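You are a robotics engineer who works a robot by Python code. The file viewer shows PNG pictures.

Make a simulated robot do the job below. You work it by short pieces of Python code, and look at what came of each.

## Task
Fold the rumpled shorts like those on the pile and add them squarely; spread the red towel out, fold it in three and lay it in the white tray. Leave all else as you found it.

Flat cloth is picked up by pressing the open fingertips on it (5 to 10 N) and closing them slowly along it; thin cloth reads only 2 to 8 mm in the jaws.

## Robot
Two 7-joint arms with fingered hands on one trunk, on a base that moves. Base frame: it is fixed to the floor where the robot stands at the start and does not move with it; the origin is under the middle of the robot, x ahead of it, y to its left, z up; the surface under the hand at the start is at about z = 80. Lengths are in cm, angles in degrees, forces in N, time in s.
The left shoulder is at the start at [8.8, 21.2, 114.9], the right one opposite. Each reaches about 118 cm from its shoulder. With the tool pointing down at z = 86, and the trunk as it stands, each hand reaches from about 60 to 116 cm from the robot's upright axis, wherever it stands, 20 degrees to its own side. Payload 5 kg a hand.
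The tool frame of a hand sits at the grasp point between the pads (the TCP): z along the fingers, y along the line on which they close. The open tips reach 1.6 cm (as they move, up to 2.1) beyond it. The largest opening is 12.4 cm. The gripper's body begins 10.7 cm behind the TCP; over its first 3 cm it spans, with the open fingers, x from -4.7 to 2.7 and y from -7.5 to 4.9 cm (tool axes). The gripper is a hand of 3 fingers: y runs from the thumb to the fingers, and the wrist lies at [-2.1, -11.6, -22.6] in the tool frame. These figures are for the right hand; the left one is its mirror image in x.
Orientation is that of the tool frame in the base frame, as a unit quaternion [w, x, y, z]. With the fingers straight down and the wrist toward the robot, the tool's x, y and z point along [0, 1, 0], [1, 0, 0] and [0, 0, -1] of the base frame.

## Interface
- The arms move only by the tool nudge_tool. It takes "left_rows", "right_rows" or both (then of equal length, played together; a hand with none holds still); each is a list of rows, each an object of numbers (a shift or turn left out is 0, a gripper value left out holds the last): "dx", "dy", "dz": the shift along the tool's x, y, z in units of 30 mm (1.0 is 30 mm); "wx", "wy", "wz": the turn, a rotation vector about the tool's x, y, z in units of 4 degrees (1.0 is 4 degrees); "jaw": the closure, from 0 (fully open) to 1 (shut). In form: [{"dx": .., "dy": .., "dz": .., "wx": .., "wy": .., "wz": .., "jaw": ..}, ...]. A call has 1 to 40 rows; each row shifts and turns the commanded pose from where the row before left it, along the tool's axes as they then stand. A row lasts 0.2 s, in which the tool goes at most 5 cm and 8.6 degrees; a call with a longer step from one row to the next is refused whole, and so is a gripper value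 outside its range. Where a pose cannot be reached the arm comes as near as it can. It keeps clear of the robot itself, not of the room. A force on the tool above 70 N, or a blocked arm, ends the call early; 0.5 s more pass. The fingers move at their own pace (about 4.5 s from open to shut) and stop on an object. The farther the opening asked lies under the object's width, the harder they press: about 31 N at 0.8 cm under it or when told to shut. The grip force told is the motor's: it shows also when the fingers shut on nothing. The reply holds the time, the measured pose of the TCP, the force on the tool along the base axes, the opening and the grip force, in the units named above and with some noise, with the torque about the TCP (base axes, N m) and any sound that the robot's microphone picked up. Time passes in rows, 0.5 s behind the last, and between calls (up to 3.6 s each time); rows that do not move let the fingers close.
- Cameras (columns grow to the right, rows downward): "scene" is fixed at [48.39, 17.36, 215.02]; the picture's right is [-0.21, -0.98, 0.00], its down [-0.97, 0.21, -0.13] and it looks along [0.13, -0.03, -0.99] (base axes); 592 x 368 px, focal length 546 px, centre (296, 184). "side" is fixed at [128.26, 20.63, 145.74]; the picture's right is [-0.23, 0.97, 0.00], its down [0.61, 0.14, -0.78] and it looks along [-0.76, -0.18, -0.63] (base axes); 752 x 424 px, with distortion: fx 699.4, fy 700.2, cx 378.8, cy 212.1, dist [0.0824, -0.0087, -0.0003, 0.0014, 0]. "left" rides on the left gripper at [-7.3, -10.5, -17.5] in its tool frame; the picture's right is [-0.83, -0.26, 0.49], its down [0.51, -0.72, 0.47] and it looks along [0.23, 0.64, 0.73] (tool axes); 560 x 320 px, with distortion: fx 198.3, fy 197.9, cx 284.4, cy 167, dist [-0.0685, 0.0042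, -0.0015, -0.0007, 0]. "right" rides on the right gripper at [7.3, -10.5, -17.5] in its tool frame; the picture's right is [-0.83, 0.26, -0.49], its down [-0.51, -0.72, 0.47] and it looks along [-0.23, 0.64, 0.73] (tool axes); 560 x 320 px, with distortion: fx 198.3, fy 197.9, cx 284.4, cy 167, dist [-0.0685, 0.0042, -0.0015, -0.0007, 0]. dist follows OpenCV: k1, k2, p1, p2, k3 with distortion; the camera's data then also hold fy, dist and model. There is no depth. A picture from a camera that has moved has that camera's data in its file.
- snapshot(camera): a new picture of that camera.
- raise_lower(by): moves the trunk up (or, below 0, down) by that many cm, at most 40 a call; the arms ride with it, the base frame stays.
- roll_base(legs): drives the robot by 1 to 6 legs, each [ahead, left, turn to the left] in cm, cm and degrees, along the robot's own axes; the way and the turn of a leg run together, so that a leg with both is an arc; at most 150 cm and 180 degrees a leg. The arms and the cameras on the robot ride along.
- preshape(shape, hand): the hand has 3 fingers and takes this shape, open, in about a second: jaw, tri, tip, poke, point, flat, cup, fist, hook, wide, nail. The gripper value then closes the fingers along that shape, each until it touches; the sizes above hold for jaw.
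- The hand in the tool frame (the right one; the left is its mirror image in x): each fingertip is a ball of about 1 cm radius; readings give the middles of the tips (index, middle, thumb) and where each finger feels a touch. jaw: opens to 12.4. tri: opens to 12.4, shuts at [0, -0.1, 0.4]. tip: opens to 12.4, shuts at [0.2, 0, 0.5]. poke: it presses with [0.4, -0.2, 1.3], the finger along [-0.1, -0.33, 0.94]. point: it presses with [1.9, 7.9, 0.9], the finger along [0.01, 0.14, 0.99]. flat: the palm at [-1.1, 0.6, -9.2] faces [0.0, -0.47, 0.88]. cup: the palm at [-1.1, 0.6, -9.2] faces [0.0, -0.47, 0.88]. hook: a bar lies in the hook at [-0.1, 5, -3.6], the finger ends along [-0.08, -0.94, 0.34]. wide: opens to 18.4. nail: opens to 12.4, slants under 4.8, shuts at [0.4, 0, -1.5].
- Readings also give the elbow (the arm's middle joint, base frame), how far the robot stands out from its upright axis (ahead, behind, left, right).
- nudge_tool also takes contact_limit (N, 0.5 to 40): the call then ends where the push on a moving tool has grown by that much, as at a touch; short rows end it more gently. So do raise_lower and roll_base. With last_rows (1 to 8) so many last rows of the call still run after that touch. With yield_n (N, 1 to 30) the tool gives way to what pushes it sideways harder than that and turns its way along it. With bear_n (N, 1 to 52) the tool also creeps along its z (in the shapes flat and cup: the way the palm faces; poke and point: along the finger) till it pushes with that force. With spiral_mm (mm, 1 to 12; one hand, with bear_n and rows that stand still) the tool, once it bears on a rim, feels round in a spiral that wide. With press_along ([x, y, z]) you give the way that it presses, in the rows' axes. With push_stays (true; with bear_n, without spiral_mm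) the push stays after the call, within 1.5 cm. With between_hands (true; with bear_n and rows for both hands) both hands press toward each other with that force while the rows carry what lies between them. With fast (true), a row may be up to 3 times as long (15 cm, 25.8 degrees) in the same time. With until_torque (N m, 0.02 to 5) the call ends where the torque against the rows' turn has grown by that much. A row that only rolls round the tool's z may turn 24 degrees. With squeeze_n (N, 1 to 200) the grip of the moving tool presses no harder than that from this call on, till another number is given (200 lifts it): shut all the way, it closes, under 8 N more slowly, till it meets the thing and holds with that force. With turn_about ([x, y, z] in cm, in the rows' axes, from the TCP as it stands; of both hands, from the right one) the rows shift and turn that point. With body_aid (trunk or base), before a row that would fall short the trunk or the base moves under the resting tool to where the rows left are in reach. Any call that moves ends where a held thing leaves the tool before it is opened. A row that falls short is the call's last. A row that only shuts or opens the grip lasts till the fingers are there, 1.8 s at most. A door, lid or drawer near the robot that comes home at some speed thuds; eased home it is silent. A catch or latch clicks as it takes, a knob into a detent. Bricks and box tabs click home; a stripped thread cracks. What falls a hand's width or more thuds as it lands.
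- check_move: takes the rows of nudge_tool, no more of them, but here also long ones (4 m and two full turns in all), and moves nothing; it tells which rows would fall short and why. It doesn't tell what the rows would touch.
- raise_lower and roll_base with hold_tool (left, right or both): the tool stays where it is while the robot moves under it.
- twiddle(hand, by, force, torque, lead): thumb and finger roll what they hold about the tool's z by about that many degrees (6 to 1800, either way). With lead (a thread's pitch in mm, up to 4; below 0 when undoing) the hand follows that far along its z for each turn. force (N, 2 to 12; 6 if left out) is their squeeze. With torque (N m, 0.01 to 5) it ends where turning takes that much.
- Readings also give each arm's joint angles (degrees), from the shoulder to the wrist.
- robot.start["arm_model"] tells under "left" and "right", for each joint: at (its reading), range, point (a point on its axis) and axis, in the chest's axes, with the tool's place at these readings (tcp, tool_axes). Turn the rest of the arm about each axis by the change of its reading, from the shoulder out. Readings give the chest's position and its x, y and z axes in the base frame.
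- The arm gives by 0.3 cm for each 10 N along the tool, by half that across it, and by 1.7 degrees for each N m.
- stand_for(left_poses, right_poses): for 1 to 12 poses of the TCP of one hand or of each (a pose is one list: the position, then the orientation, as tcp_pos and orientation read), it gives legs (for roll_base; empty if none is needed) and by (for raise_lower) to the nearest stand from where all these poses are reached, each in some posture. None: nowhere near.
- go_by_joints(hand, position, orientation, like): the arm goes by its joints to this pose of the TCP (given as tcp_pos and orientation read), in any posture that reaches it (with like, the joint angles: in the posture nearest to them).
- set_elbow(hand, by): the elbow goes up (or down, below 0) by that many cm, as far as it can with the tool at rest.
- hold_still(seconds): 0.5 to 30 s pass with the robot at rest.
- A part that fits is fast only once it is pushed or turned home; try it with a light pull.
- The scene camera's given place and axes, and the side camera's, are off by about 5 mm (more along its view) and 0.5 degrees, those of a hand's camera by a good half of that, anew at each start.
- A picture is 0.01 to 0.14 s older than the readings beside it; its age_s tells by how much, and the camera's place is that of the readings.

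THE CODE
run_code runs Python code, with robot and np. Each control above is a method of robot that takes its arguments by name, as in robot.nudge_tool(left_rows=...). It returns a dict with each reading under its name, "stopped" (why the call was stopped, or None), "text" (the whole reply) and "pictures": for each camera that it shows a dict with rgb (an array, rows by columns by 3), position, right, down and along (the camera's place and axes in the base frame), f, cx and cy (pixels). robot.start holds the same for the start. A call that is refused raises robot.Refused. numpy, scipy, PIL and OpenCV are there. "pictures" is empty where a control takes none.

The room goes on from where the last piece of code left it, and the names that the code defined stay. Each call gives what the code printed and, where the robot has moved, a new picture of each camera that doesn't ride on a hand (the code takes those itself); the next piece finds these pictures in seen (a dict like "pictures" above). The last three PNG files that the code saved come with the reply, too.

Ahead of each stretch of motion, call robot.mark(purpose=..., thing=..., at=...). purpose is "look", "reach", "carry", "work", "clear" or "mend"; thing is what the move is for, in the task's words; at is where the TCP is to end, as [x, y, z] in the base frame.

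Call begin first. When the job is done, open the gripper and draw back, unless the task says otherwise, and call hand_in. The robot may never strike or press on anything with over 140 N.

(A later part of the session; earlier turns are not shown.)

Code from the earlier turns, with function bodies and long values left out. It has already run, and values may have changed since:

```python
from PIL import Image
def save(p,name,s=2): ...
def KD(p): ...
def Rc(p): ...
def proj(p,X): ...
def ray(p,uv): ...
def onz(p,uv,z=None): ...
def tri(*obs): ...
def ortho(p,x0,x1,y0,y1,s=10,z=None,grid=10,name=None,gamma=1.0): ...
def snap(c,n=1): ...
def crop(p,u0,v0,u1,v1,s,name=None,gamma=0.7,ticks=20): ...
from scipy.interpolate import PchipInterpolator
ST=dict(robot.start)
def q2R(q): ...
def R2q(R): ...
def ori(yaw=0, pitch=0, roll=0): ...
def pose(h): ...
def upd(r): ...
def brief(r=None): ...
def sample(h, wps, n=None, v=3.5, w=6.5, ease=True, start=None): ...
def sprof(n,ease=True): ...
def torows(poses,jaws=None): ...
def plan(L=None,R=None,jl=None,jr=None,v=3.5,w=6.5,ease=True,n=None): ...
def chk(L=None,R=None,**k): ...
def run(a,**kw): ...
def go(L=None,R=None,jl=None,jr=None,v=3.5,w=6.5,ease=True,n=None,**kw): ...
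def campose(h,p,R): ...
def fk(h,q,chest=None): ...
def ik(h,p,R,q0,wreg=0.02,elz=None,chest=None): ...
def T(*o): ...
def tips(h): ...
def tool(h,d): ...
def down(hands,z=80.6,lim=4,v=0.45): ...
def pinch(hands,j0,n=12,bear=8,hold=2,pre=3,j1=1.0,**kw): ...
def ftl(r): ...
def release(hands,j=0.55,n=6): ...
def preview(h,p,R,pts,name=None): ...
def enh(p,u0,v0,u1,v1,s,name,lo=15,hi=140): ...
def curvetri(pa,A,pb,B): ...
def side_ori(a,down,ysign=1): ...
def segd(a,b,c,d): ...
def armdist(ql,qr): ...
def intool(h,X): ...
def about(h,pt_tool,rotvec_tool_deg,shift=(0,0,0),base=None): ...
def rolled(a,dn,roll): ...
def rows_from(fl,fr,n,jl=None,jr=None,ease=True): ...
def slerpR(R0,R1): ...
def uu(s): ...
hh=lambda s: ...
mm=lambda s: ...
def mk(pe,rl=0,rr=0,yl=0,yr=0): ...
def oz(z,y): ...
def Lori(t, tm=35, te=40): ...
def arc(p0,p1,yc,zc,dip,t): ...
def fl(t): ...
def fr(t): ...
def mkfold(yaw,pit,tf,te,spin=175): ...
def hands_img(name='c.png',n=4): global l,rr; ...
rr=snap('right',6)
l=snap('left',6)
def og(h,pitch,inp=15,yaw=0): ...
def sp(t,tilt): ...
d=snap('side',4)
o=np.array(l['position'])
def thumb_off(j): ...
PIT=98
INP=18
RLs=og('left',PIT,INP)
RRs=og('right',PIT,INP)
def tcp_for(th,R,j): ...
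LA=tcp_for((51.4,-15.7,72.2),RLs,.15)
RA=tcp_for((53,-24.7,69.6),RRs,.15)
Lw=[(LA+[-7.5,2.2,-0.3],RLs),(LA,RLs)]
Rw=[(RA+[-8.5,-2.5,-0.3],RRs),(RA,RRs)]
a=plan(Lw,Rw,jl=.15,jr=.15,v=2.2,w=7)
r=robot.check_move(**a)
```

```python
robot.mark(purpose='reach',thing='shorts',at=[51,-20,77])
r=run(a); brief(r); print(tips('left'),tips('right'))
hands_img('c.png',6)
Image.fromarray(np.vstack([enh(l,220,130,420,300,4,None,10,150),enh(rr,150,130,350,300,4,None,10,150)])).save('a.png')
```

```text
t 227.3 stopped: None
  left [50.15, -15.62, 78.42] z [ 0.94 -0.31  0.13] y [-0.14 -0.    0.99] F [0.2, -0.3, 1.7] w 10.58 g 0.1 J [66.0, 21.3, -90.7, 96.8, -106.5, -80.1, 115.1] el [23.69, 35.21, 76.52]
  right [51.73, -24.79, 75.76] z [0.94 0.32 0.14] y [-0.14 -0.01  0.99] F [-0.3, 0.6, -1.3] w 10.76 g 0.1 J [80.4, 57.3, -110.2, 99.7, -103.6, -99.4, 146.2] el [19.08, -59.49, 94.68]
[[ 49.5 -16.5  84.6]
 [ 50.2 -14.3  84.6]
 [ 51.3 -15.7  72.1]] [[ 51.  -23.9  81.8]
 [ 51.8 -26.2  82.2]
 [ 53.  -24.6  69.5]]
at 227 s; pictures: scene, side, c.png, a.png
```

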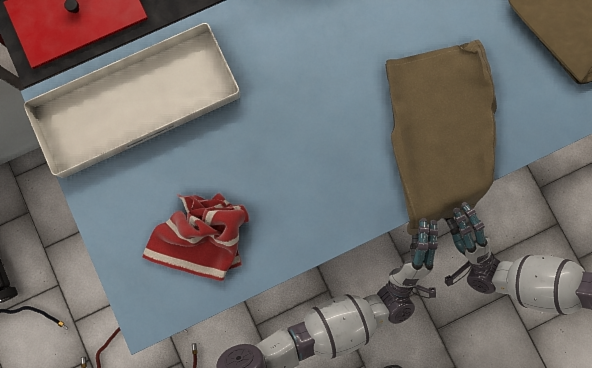

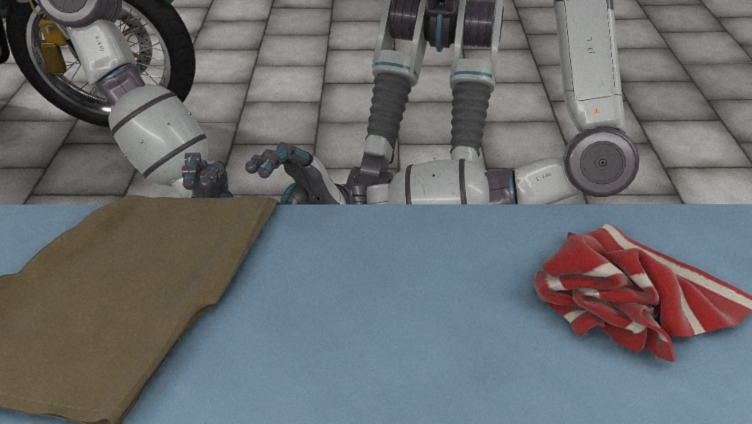

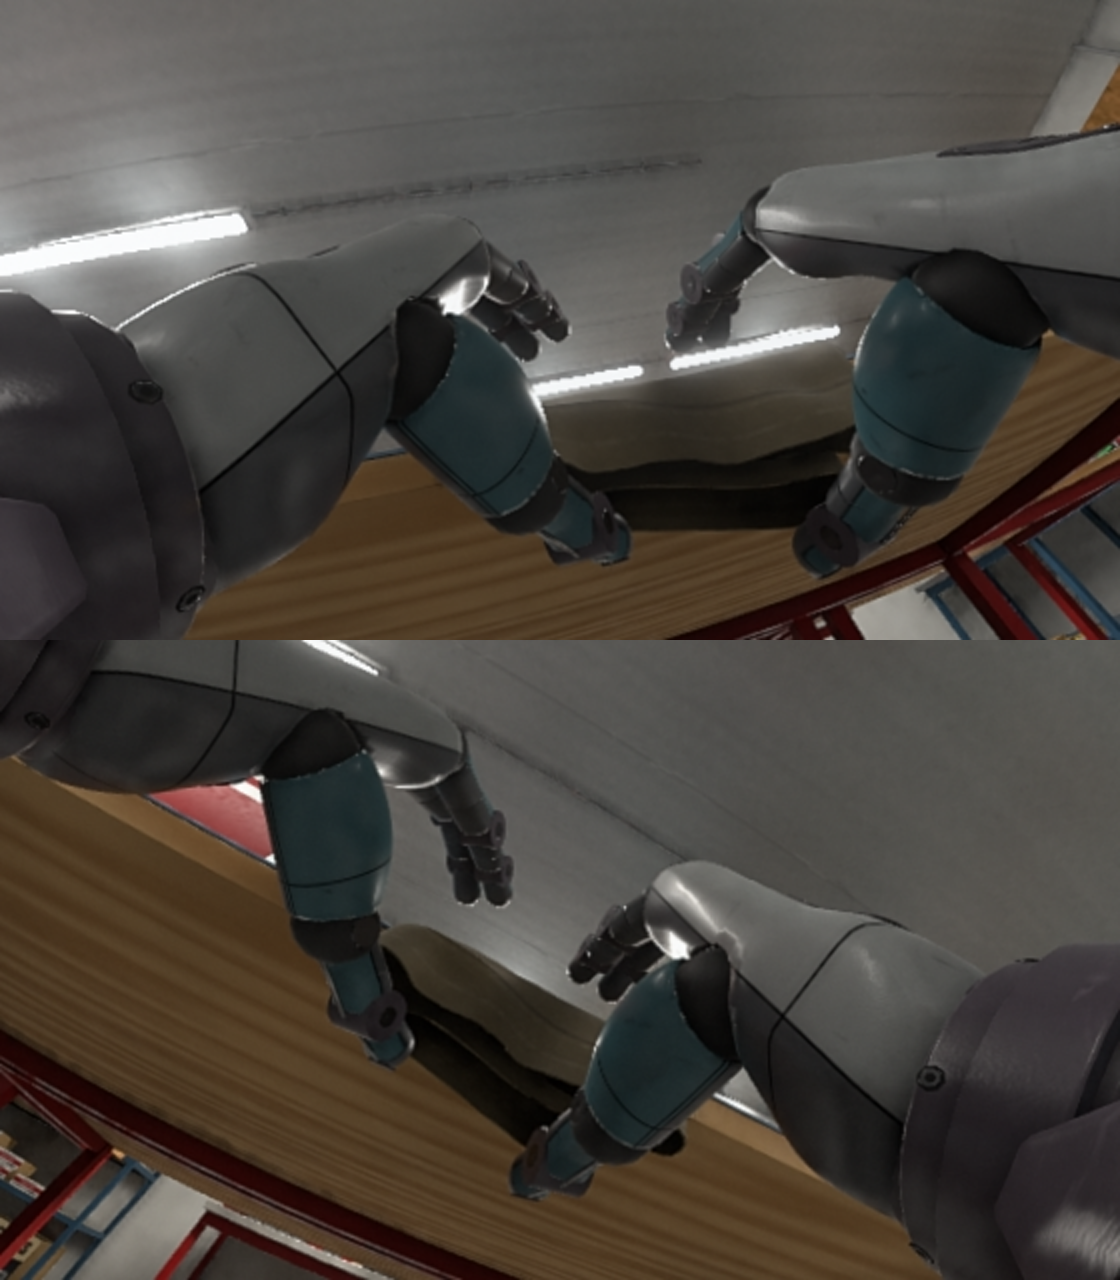

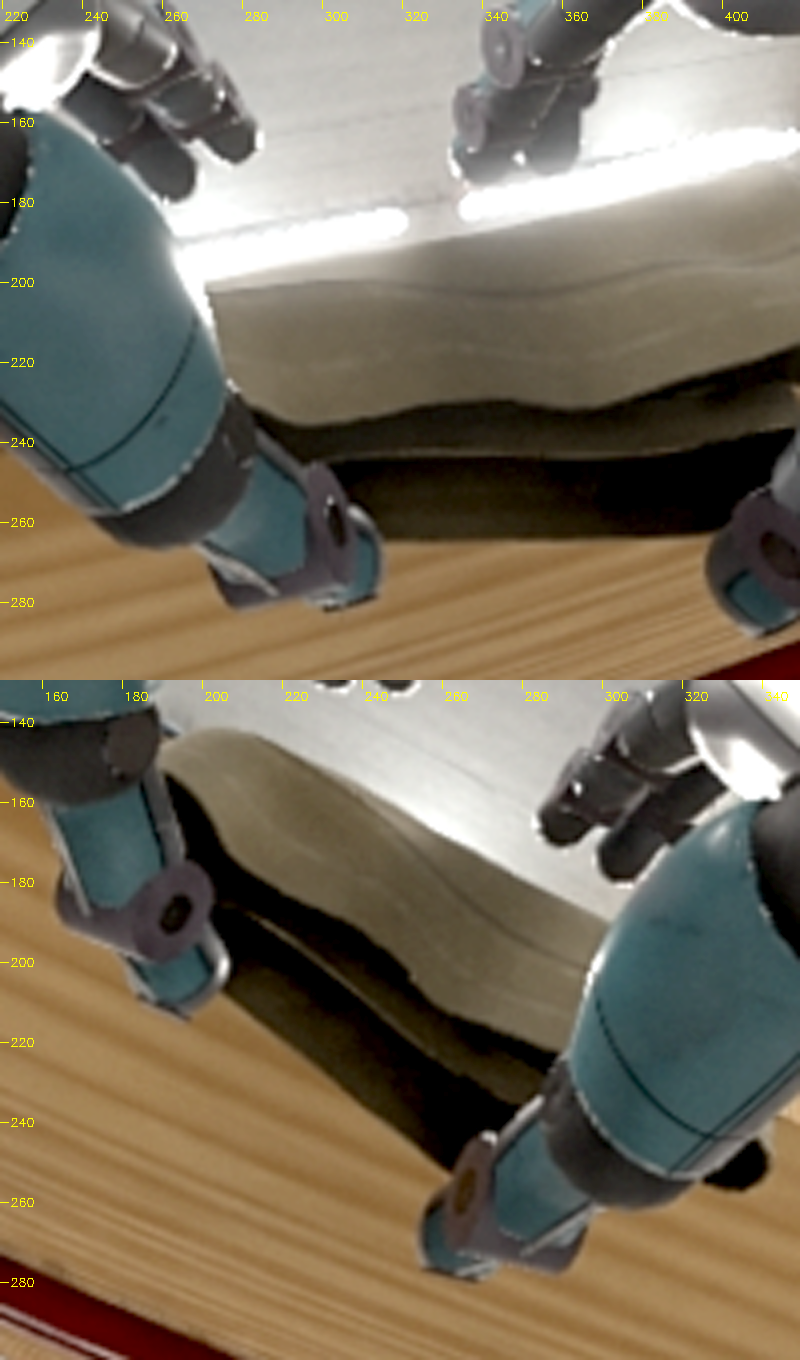

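```python
print(l['position'],rr['position'])
for uv in [(315,265),(355,264),(395,263)]:
    print('L inner',uv,[onz(l,uv,z).round(1).tolist() for z in (71,72,73,74,75)])
for uv in [(205,207),(235,232),(261,252),(338,255)]:
    print('R inner',uv,[onz(rr,uv,z).round(1).tolist() for z in (71,72,73,74,75)])
for uv in [(297,236),(340,229),(366,231),(415,217)]:
    print('L outer',uv,[onz(l,uv,z).round(1).tolist() for z in (72,73,74,75)])
print('kink',T((l,(366,231)),(rr,(256,210))), T((l,(297,236)),(rr,(208,175))))
enh(l,260,190,430,290,7,'a.png',5,90); enh(rr,180,140,350,290,6,'b.png',5,90)
```

```text
[ 32.77 -17.25  65.36] [ 34.48 -23.27  62.67]
L inner (315, 265) [[48.3, -17.0, 71.0], [51.1, -16.9, 72.0], [53.8, -16.9, 73.0], [56.6, -16.9, 74.0], [59.4, -16.8, 75.0]]
L inner (355, 264) [[51.4, -20.2, 71.0], [54.7, -20.8, 72.0], [58.0, -21.3, 73.0], [61.3, -21.8, 74.0], [64.5, -22.4, 75.0]]
L inner (395, 263) [[55.8, -24.7, 71.0], [59.9, -26.1, 72.0], [63.9, -27.4, 73.0], [68.0, -28.7, 74.0], [72.1, -30.1, 75.0]]
R inner (205, 207) [[49.0, -18.1, 71.0], [50.7, -17.5, 72.0], [52.4, -16.8, 73.0], [54.2, -16.2, 74.0], [55.9, -15.6, 75.0]]
R inner (235, 232) [[51.3, -20.9, 71.0], [53.3, -20.6, 72.0], [55.3, -20.3, 73.0], [57.4, -20.0, 74.0], [59.4, -19.7, 75.0]]
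R inner (261, 252) [[53.4, -23.7, 71.0], [55.7, -23.7, 72.0], [58.0, -23.8, 73.0], [60.3, -23.8, 74.0], [62.6, -23.8, 75.0]]
R inner (338, 255) [[49.3, -29.7, 71.0], [51.1, -30.5, 72.0], [52.9, -31.3, 73.0], [54.7, -32.0, 74.0], [56.5, -32.8, 75.0]]
L outer (297, 236) [[45.1, -16.5, 72.0], [46.9, -16.4, 73.0], [48.8, -16.3, 74.0], [50.6, -16.2, 75.0]]
L outer (340, 229) [[46.2, -19.6, 72.0], [48.3, -19.9, 73.0], [50.3, -20.3, 74.0], [52.3, -20.6, 75.0]]
L outer (366, 231) [[48.1, -21.7, 72.0], [50.4, -22.3, 73.0], [52.7, -23.0, 74.0], [55.1, -23.6, 75.0]]
L outer (415, 217) [[49.1, -26.2, 72.0], [51.6, -27.5, 73.0], [54.0, -28.9, 74.0], [56.5, -30.2, 75.0]]
kink (array([ 49.2, -22. ,  72.5]), array([0.03, 0.03])) (array([ 49.5, -16.3,  74.5]), array([0.12, 0.12]))
at 227 s; pictures: a.png, b.png
```

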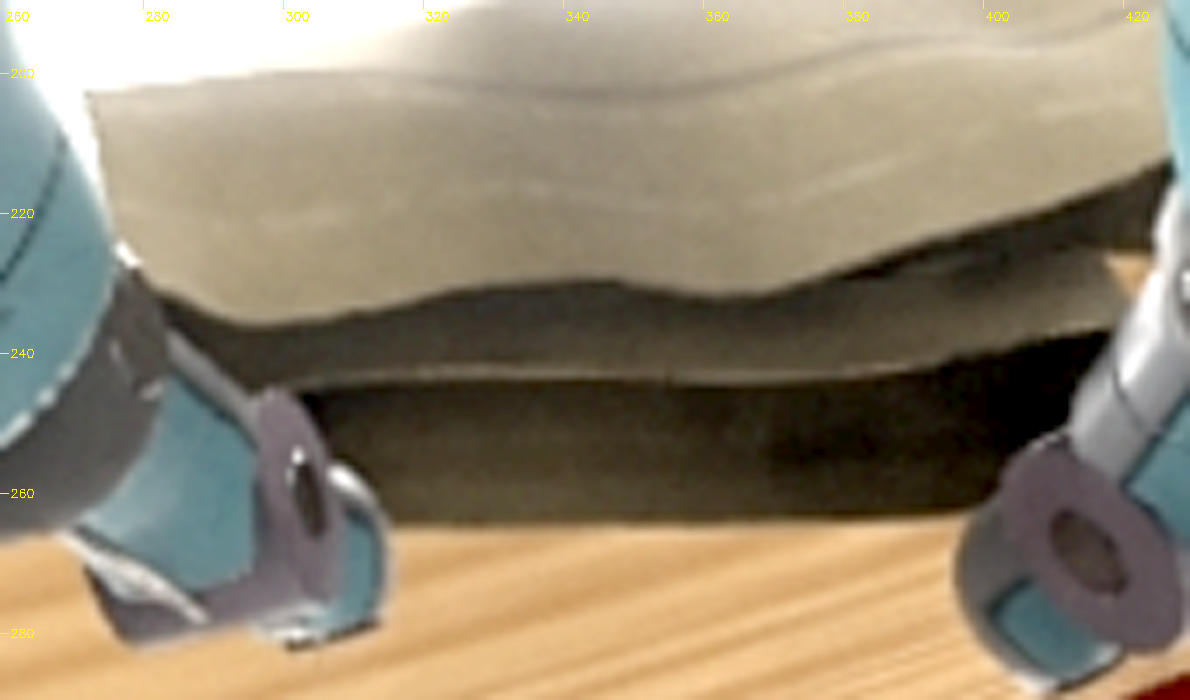

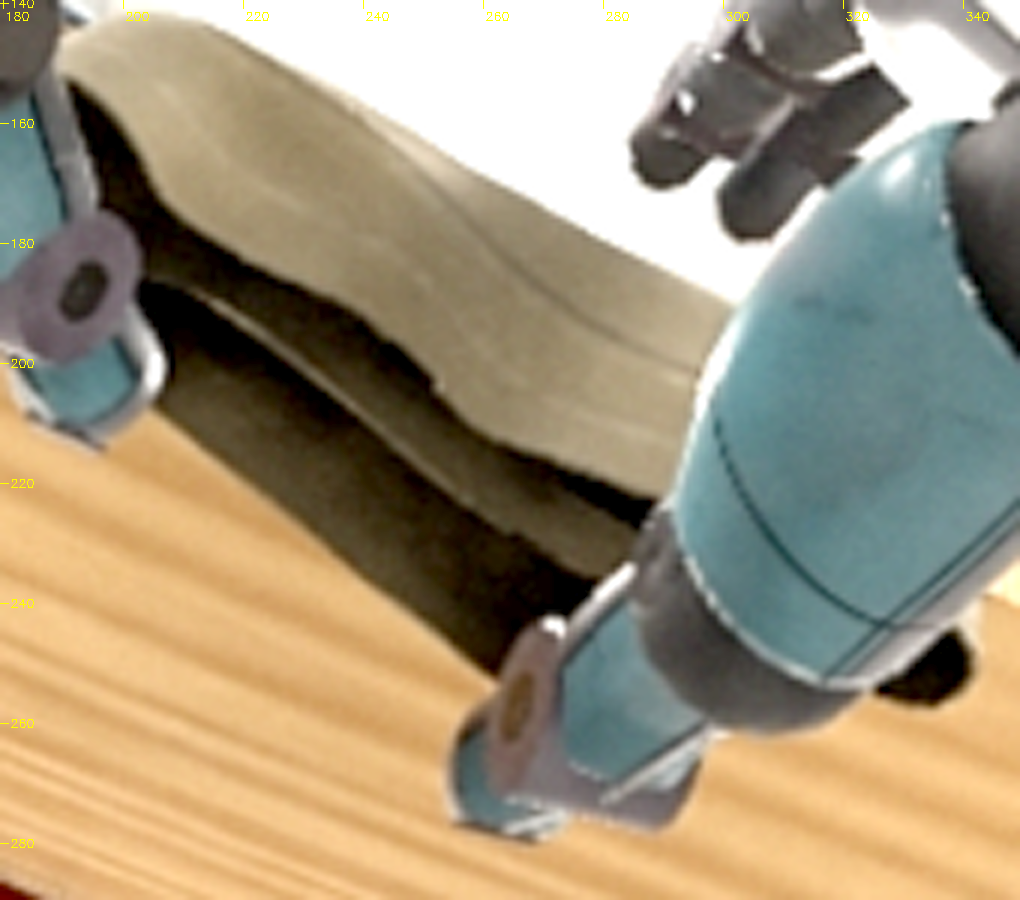

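```python
def scoop(h,keys,N):
    # keys: (t, thumb xyz, pitch, jaw)
    ts=np.array([k[0] for k in keys]); th=PchipInterpolator(ts,np.array([k[1] for k in keys],float)); pi=PchipInterpolator(ts,[k[2] for k in keys]); jj=PchipInterpolator(ts,[k[3] for k in keys])
    ps=[pose(h)]; js=[]
    for t in np.linspace(0,1,N+1)[1:]:
        R=og(h,float(pi(t)),INP); j=float(np.clip(jj(t),0,1)); ps.append((tcp_for(th(t),R,j),R)); js.append(j)
    return torows(ps,js)
kl=[(0,(51.3,-15.7,72.1),98,.15),(.12,(51.8,-15.7,70),105,0),(.25,(54,-15.7,70),110,0),(.47,(53.2,-15.7,73.7),110,.33),(.65,(50.6,-15.7,74.7),108,.55),(.82,(48.6,-15.7,76.2),104,.76),(1,(47.5,-15.7,77.6),100,1)]
kr=[(0,(53,-24.6,69.5),98,.15),(.12,(53.6,-24.7,68.4),105,0),(.25,(56,-24.8,68.6),110,0),(.47,(55.2,-24.8,72.6),110,.33),(.65,(52.6,-24.8,74.0),108,.55),(.82,(50.2,-24.8,75.5),104,.76),(1,(48.7,-24.8,76.9),100,1)]
a={'left_rows':scoop('left',kl,27)+[{'jaw':1}]*2,'right_rows':scoop('right',kr,27)+[{'jaw':1}]*2}
r=robot.check_move(**a); print(r['text'])
if 'every row' in r['text']:
    robot.mark(purpose='reach',thing='shorts',at=[48,-20,78])
    r=run(a); brief(r); print(tips('left'),tips('right'))
    hands_img('c.png',6)
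    Image.fromarray(np.vstack([enh(l,220,130,420,300,4,None,10,150),enh(rr,150,130,350,300,4,None,10,150)])).save('a.png')
```

```text
every row is in reach
left fingertips at the last pose, as now bent (base frame): [[46.0, -16.4, 84.7], [46.7, -14.1, 84.9], [48.3, -15.6, 72.3]]
right fingertips at the last pose, as now bent (base frame): [[47.2, -24.0, 84.1], [47.9, -26.3, 84.3], [49.6, -24.8, 71.7]]
t 233.5 stopped: None
  left [46.82, -15.5, 78.64] z [ 0.93 -0.31  0.17] y [-0.18  0.    0.98] F [0.1, -0.3, 1.6] w 4.99 g 11.3 J [64.8, 21.6, -92.2, 98.3, -110.1, -82.1, 113.5] el [22.69, 35.5, 75.99]
  right [48.11, -24.92, 77.96] z [0.94 0.3  0.17] y [-0.18  0.01  0.98] F [0.1, 0.5, -1.0] w 0.0 g 31.1 J [72.3, 61.3, -101.2, 104.9, -109.5, -96.9, 142.6] el [14.79, -61.41, 94.39]
[[ 47.  -16.4  79.2]
 [ 47.7 -14.3  79. ]
 [ 48.5 -15.6  71.9]] [[ 48.2 -23.6  78.4]
 [ 49.  -26.4  78.7]
 [ 48.7 -24.8  76.8]]
at 234 s; pictures: scene, side, c.png, a.png
```

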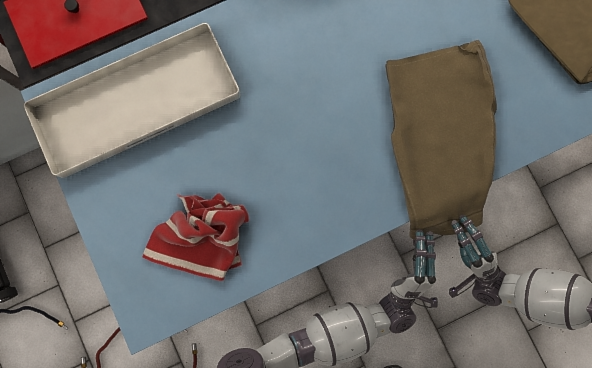

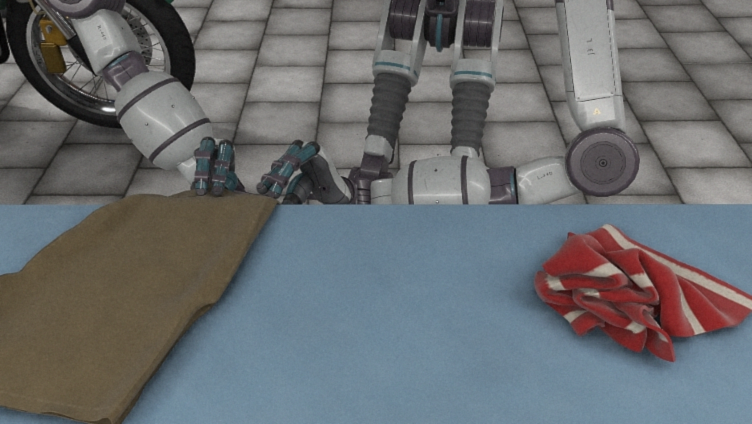

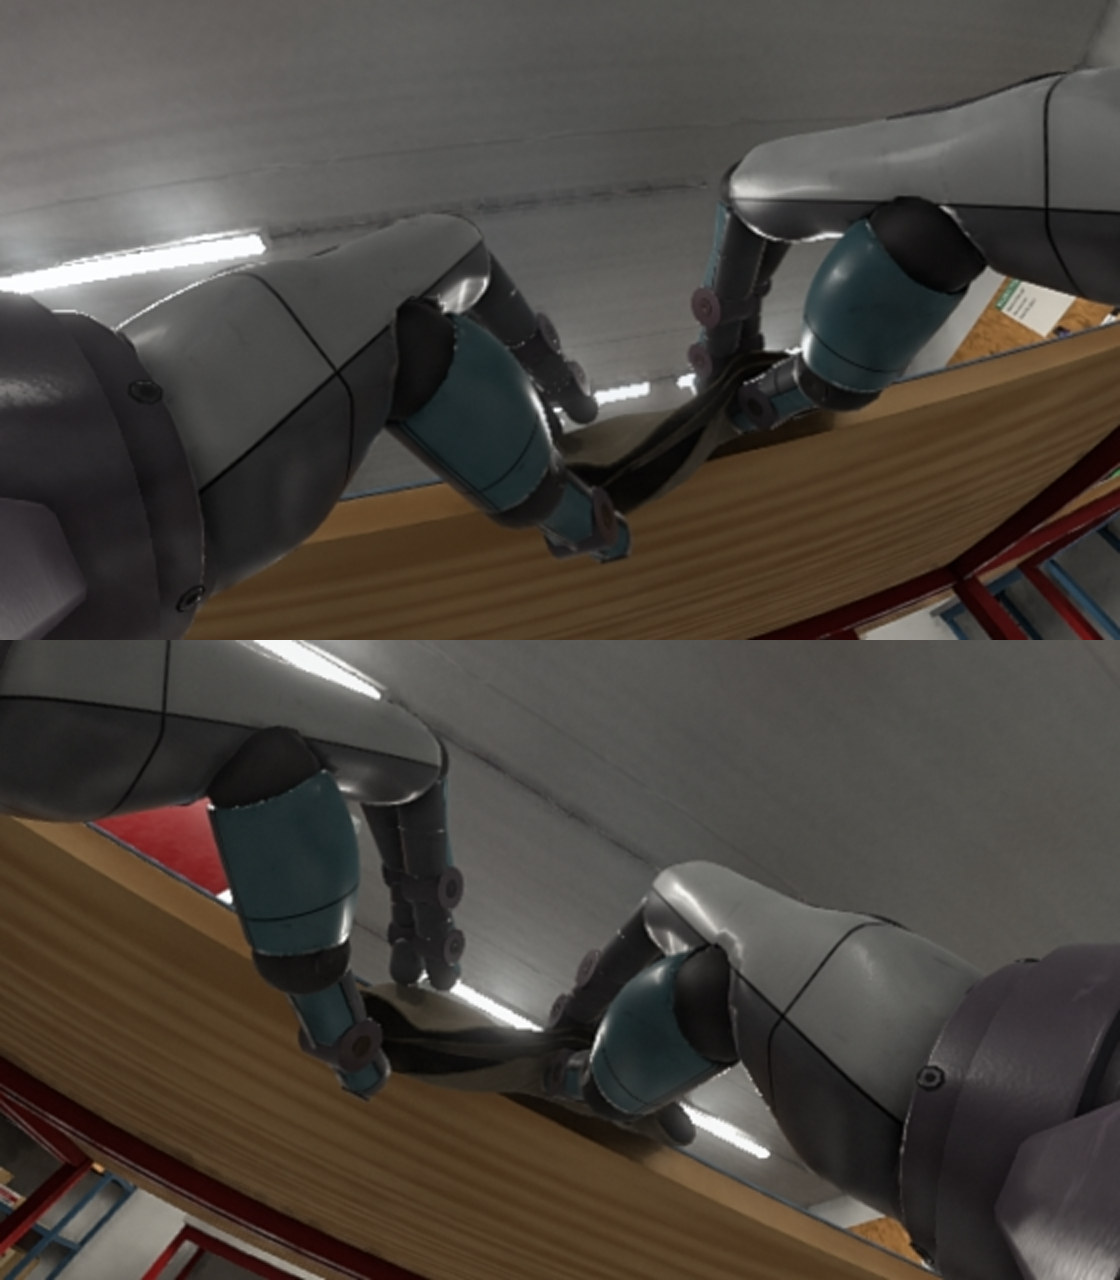

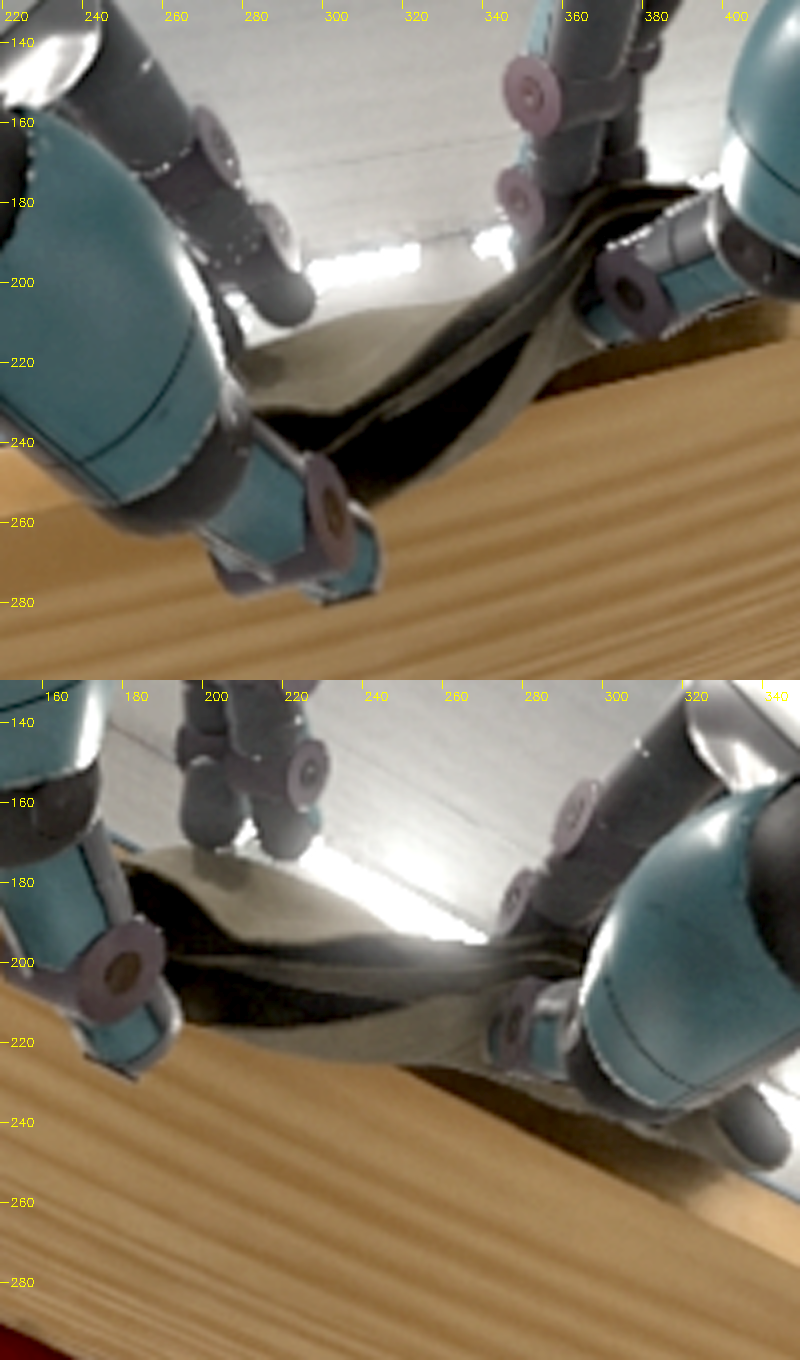

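```python
print('\n'.join(x for x in r['text'].split('\n') if x.startswith('left') or 'sound' in x))
q=robot.snapshot(camera='left'); print(q['text'])
enh(l,230,170,370,290,8,'a.png',5,110); enh(rr,130,130,290,250,7,'b.png',5,110)
```

```text
left_tcp_pos: [46.82, -15.5, 78.64]
left_orientation: [0.609, 0.531, 0.362, 0.465]
left_wrist_force: [0.1, -0.3, 1.6]
left_mean force: [0.09, -0.16, 1.48]
left_ft_torque: [0.11, 0.18, 0.02]
left_width: 4.99
left_gripper_force: 11.3
left_shape: jaw
left_fingertips: [[-0.8, 0.5, 0.52], [1.46, 0.2, 0.5], [0.08, -6.93, 0.42]]
left_joint angles: [64.8, 21.6, -92.2, 98.3, -110.1, -82.1, 113.5]
left_elbow: [22.69, 35.5, 75.99]
left joints allow a turn about the tool's z of: [210.0, -80.0]
taken
at 234 s; pictures: a.png, b.png
```

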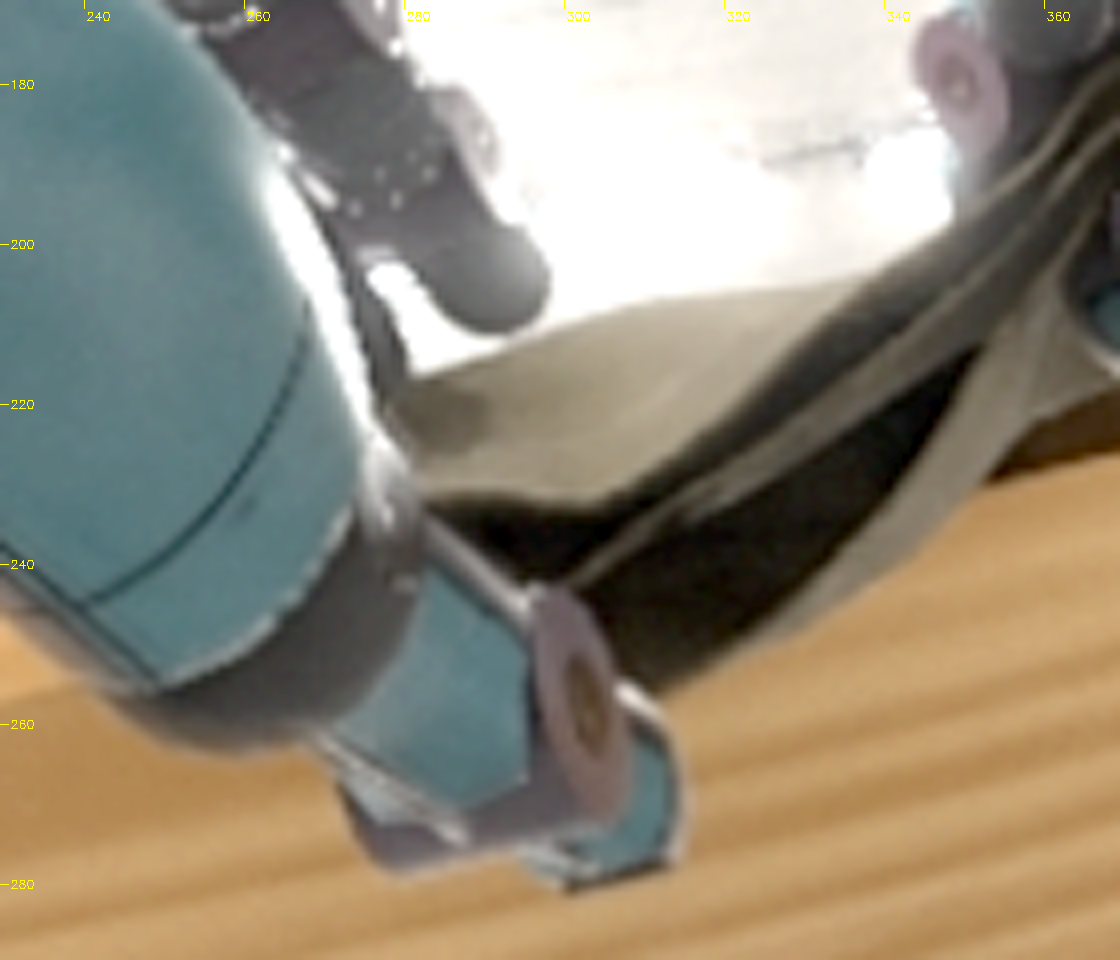

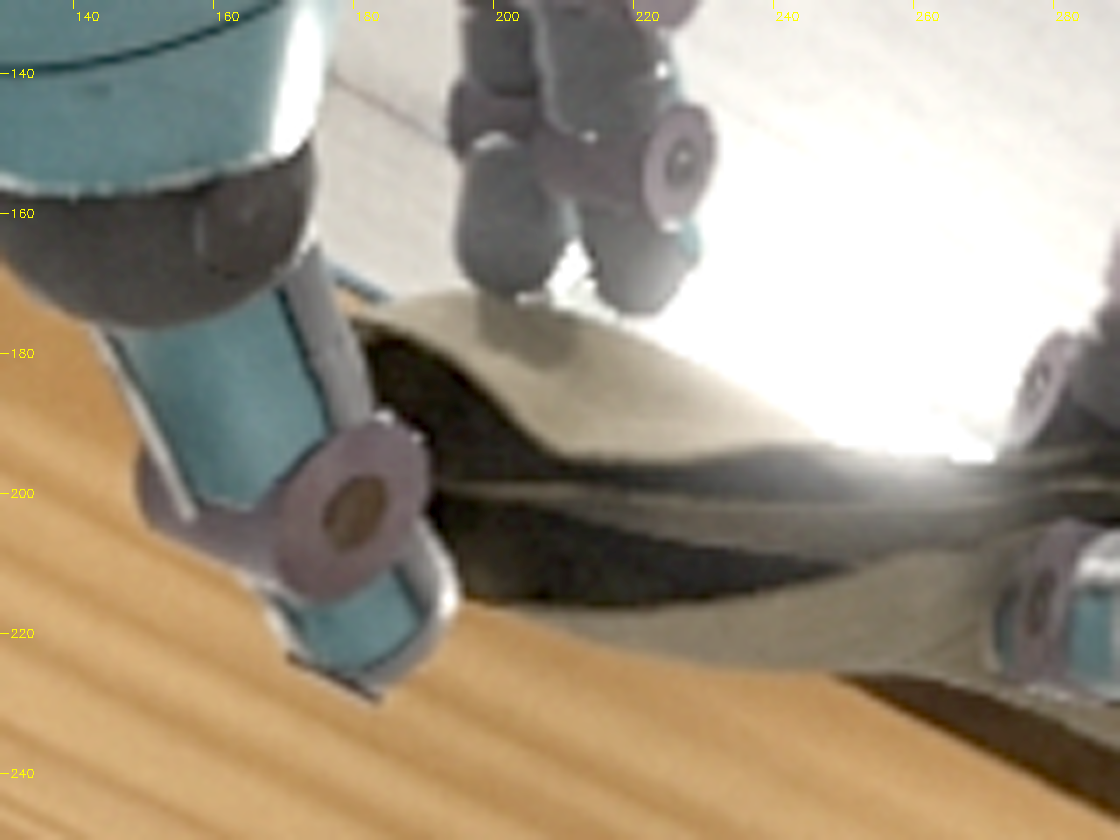

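```python
print(T((l,(304,233)),(rr,(210,195))))
print(T((l,(282,231)),(rr,(186,177))))
for uv in [(314,256),(328,248),(340,234)]:
    print('L inner',uv,[onz(l,uv,z).round(1).tolist() for z in (73,74,75,76)])
for uv in [(196,215),(212,216),(235,213)]:
    print('R inner',uv,[onz(rr,uv,z).round(1).tolist() for z in (73,74,75,76)])
s=snap('scene',6); ortho(s,40,65,-40,-5,30,z=78,grid=5,name='a.png',gamma=.8)
```

```text
(array([ 48.7, -16.9,  76.2]), array([0.17, 0.17]))
(array([ 45.9, -15. ,  75.3]), array([0.02, 0.02]))
L inner (314, 256) [[47.9, -17.0, 73.0], [50.1, -17.0, 74.0], [52.3, -17.0, 75.0], [54.5, -17.0, 76.0]]
L inner (328, 248) [[47.4, -18.5, 73.0], [49.5, -18.6, 74.0], [51.6, -18.8, 75.0], [53.7, -18.9, 76.0]]
L inner (340, 234) [[45.7, -19.7, 73.0], [47.6, -20.0, 74.0], [49.5, -20.3, 75.0], [51.5, -20.6, 76.0]]
R inner (196, 215) [[47.3, -17.4, 73.0], [49.2, -16.7, 74.0], [51.0, -16.1, 75.0], [52.8, -15.4, 76.0]]
R inner (212, 216) [[46.5, -18.9, 73.0], [48.3, -18.4, 74.0], [50.0, -17.9, 75.0], [51.7, -17.4, 76.0]]
R inner (235, 213) [[44.9, -20.8, 73.0], [46.4, -20.5, 74.0], [48.0, -20.2, 75.0], [49.5, -20.0, 76.0]]
at 234 s; pictures: a.png
```

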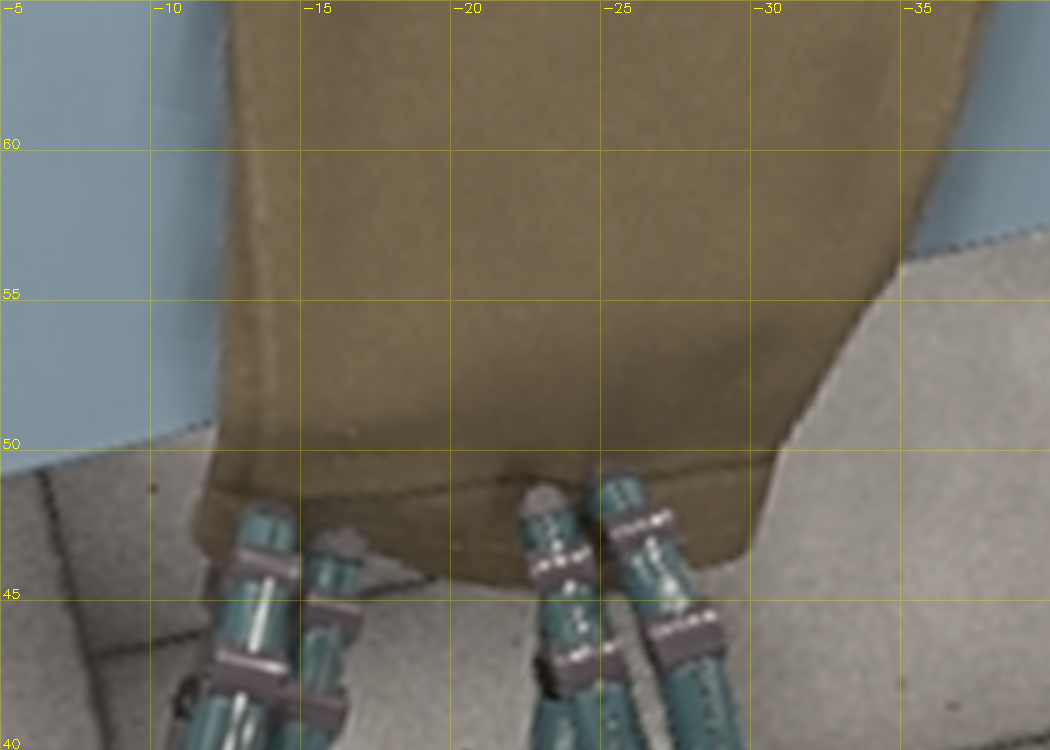

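```python
kl=[(0,(48.4,-15.6,72.5),100,.15),(.25,(49,-15.7,71.3),103,.15),(.42,(51.5,-15.7,71.5),104,.15),(.6,(50.8,-15.7,73.8),104,.22),(.78,(49.3,-15.7,75.6),102,.55),(1,(48.2,-15.7,77.2),100,1)]
a={'left_rows':scoop('left',kl,22)+[{'jaw':1}]*3}
r=robot.check_move(**a); print(r['text'])
if 'every row' in r['text']:
    robot.mark(purpose='mend',thing='shorts',at=[47.6,-15.6,78.2])
    r=run(a); brief(r); print(tips('left'),tips('right'))
    hands_img('c.png',6)
    Image.fromarray(np.vstack([enh(l,220,130,420,300,4,None,10,150),enh(rr,150,130,350,300,4,None,10,150)])).save('a.png')
```

```text
every row is in reach
left fingertips at the last pose, as now bent (base frame): [[47.7, -16.5, 78.3], [48.5, -14.2, 78.5], [49.1, -15.7, 72.0]]
t 239.4 stopped: None
  left [47.59, -15.56, 78.18] z [ 0.94 -0.31  0.16] y [-0.17  0.    0.99] F [0.5, -0.5, 1.5] w 0.0 g 18.0 J [64.9, 21.4, -92.0, 97.4, -109.4, -81.9, 114.3] el [22.79, 35.4, 76.09]
  right [48.1, -24.92, 77.96] z [0.94 0.3  0.17] y [-0.18  0.01  0.98] F [0.1, 0.5, -1.3] w 0.0 g 31.0 J [72.3, 61.2, -101.2, 104.8, -109.5, -97.0, 142.7] el [14.79, -61.41, 94.39]
[[ 47.8 -16.5  78.4]
 [ 48.5 -14.2  79. ]
 [ 48.4 -15.7  76.4]] [[ 48.3 -23.8  78.5]
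 [ 48.9 -26.1  78.7]
 [ 48.7 -24.8  76.8]]
at 240 s; pictures: scene, side, c.png, a.png
```

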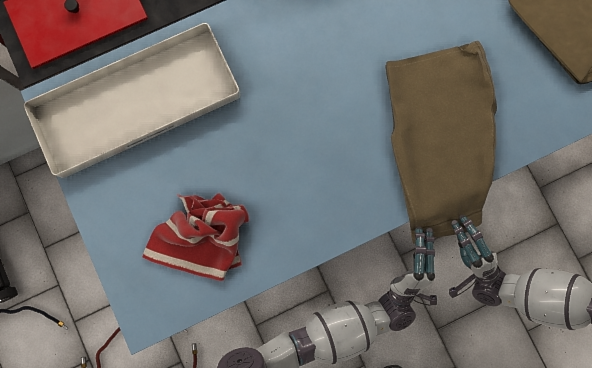

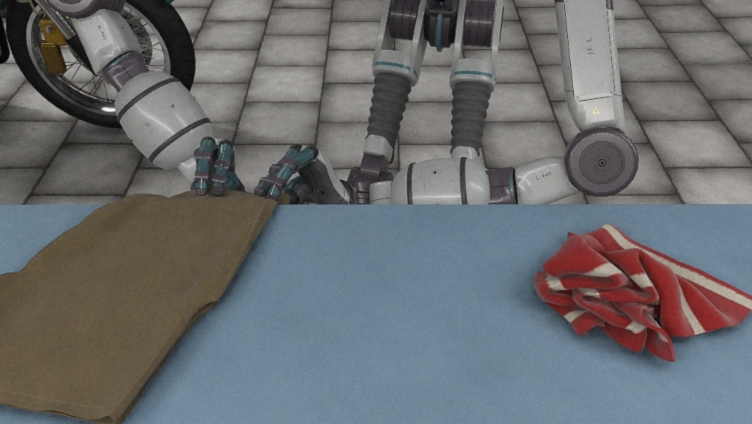

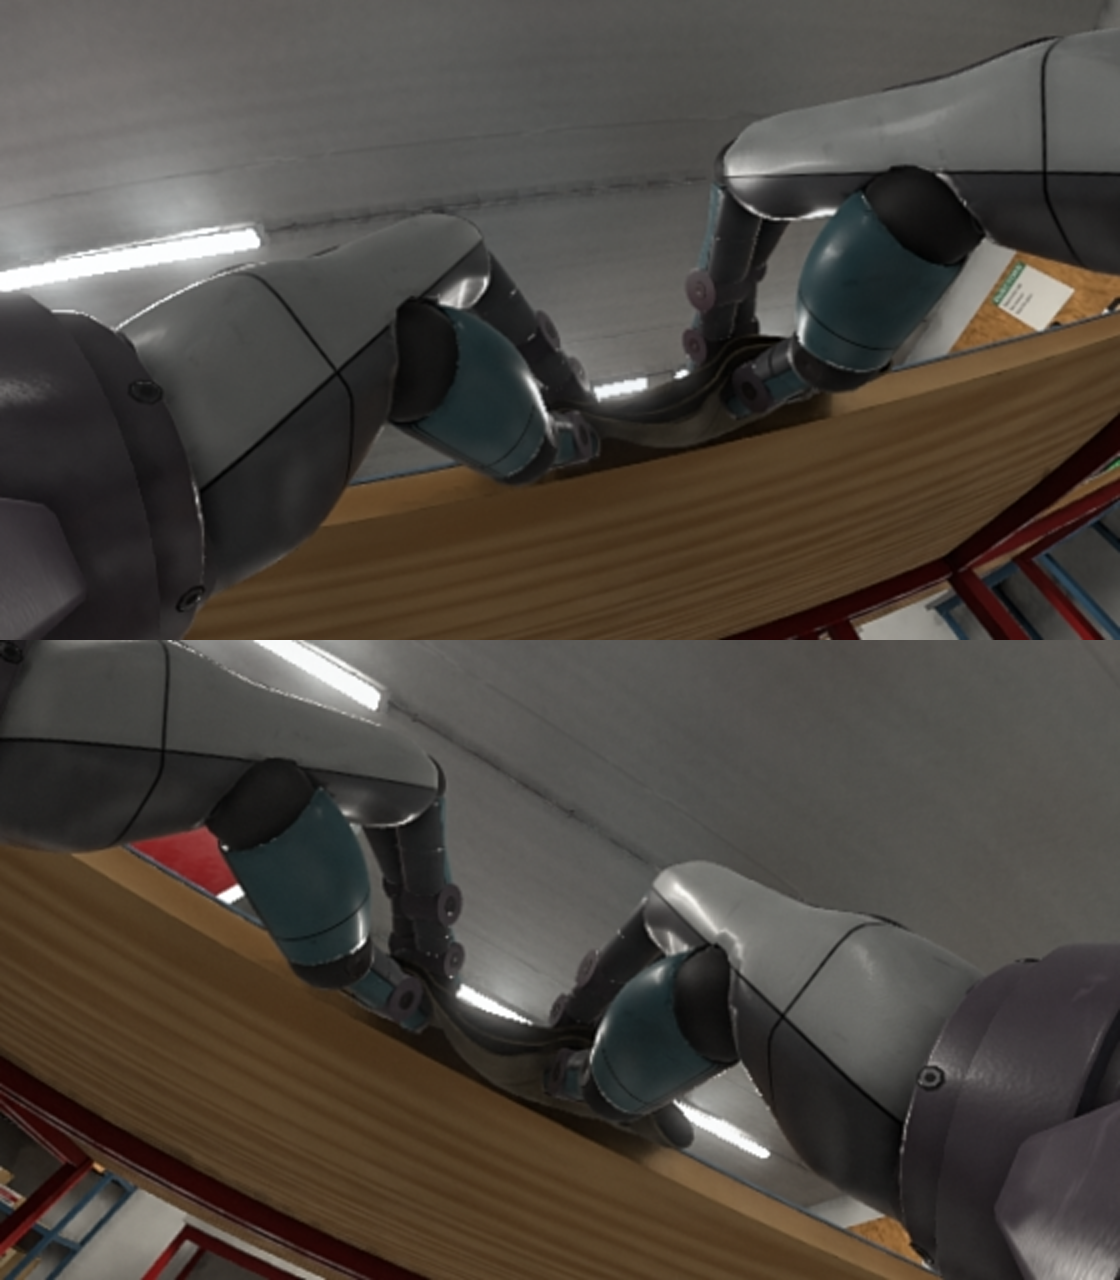

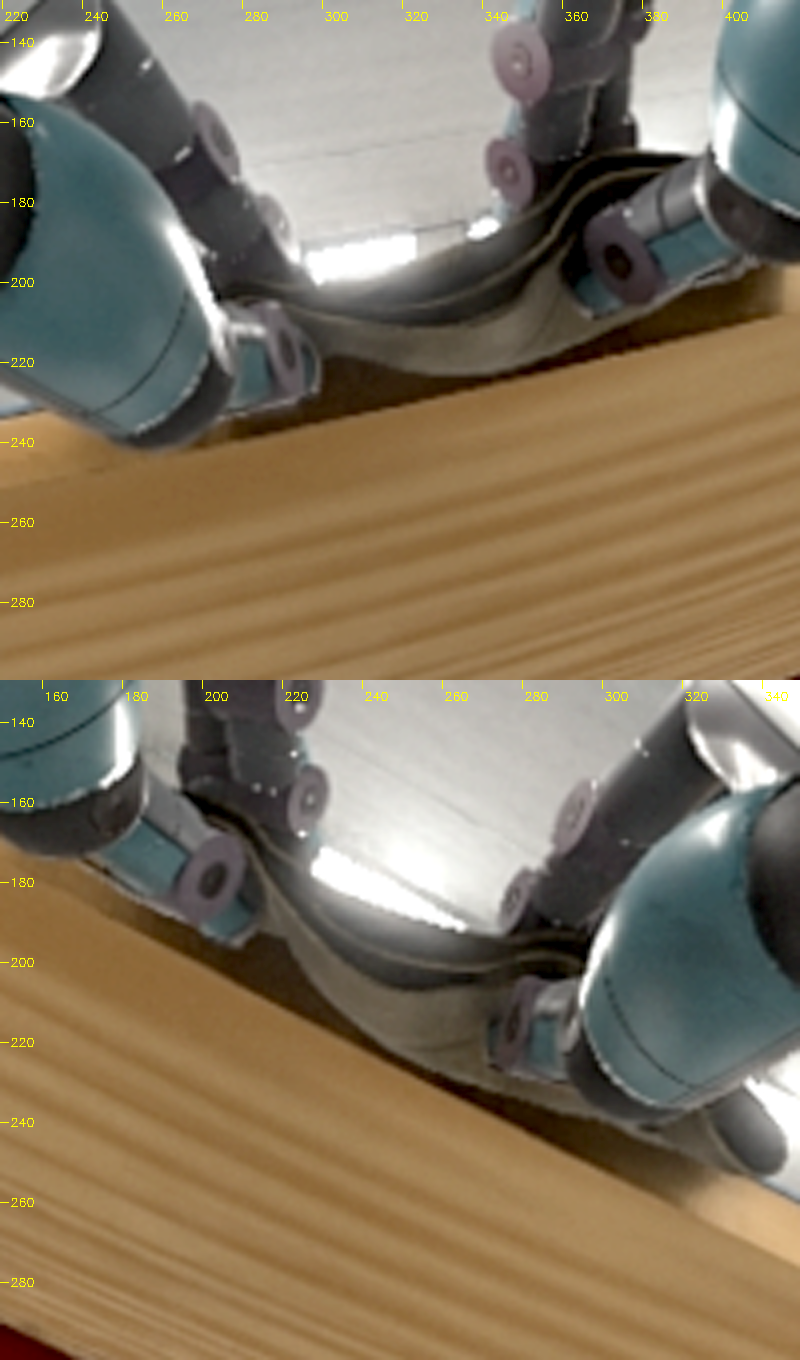

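```python
def both(pts,yl,yr,dxr=0.5):
    return [((x,yl,z),og('left',p,INP)) for x,z,p in pts],[((x+dxr,yr,z),og('right',p,INP)) for x,z,p in pts]
Lw,Rw=both([(47.3,81.5,92),(50.5,89,68),(60,97,25)],-15.55,-25.2)
a=plan(Lw,Rw,v=3,w=6.5); r=robot.check_move(**a); print(len(a['left_rows']),r['text'])
s=snap('scene',4); ortho(s,40,105,-55,0,12,name='a.png')
```

```text
14 every row is in reach
left fingertips at the last pose, as now bent (base frame): [[60.6, -16.6, 96.9], [61.0, -14.3, 96.3], [58.9, -15.8, 95.9]]
right fingertips at the last pose, as now bent (base frame): [[61.2, -24.1, 96.9], [61.5, -26.4, 96.3], [59.6, -25.1, 96.0]]
at 240 s; pictures: scene, side, a.png
```

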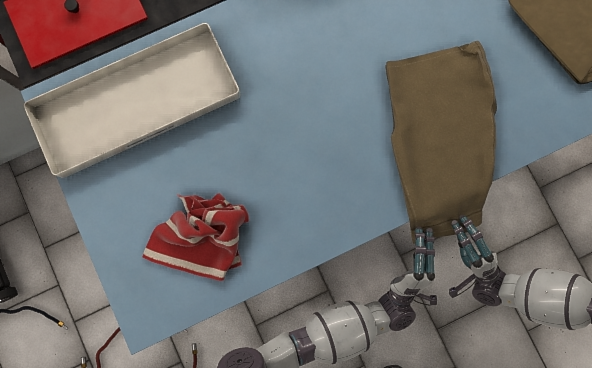

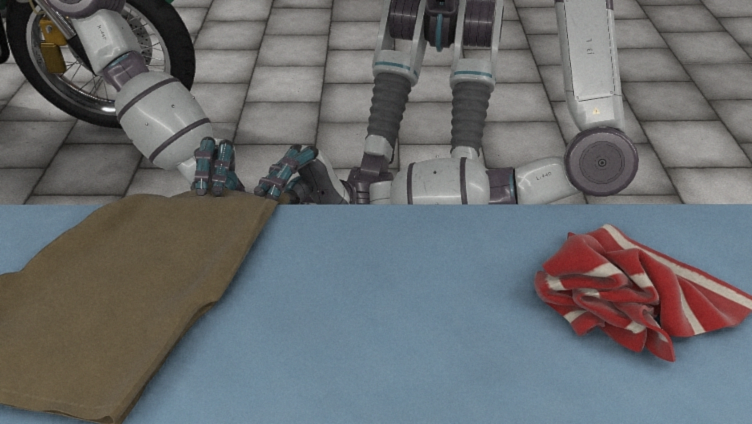

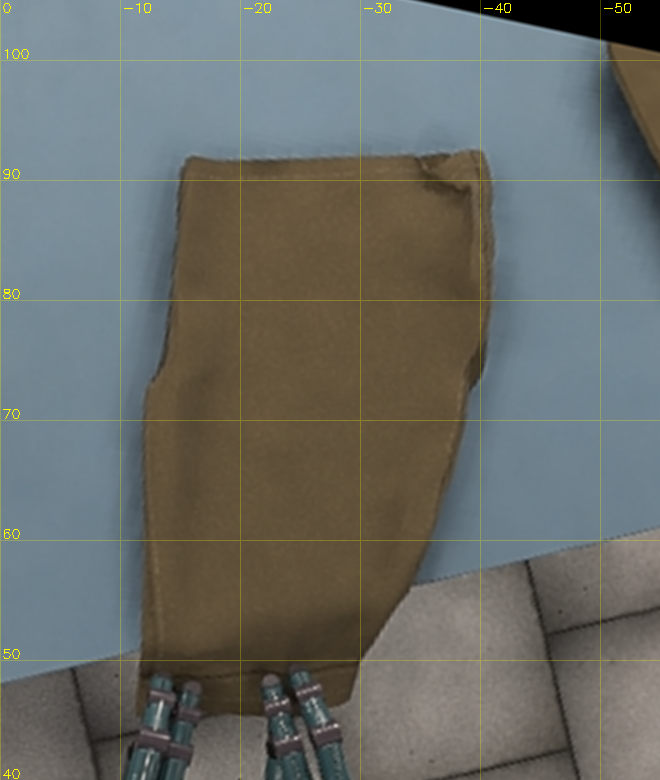

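```python
robot.mark(purpose='work',thing='shorts',at=[94,-20,83.5])
r=run(a); brief(r)
elL,elR=ST['left_elbow'],ST['right_elbow']
if not r['stopped'] and elL[2]>93 and elR[2]>93:
    r=upd(robot.roll_base(legs=[[15,0,0]])); brief(r); print(ST['robot x, y, heading'])
s=snap('scene',4); d=snap('side',4); ortho(s,40,105,-55,0,12,name='a.png'); save(d,'b.png',2); hands_img()
```

```text
t 243.1 stopped: None
  left [60.06, -15.73, 96.96] z [ 0.4  -0.31 -0.86] y [ 0.91 -0.    0.42] F [0.2, -1.9, -0.2] w 0.0 g 31.0 J [80.3, 11.8, -53.3, 122.4, 2.6, -92.1, 64.5] el [35.02, 28.21, 84.41]
  right [60.51, -25.18, 96.98] z [ 0.4   0.31 -0.86] y [0.91 0.   0.42] F [-0.4, 1.8, -0.7] w 0.0 g 31.0 J [115.2, 78.4, -87.4, 131.1, 32.4, -42.1, 81.1] el [11.9, -67.3, 113.39]
at 243 s; pictures: scene, side, a.png, b.png, c.png
```

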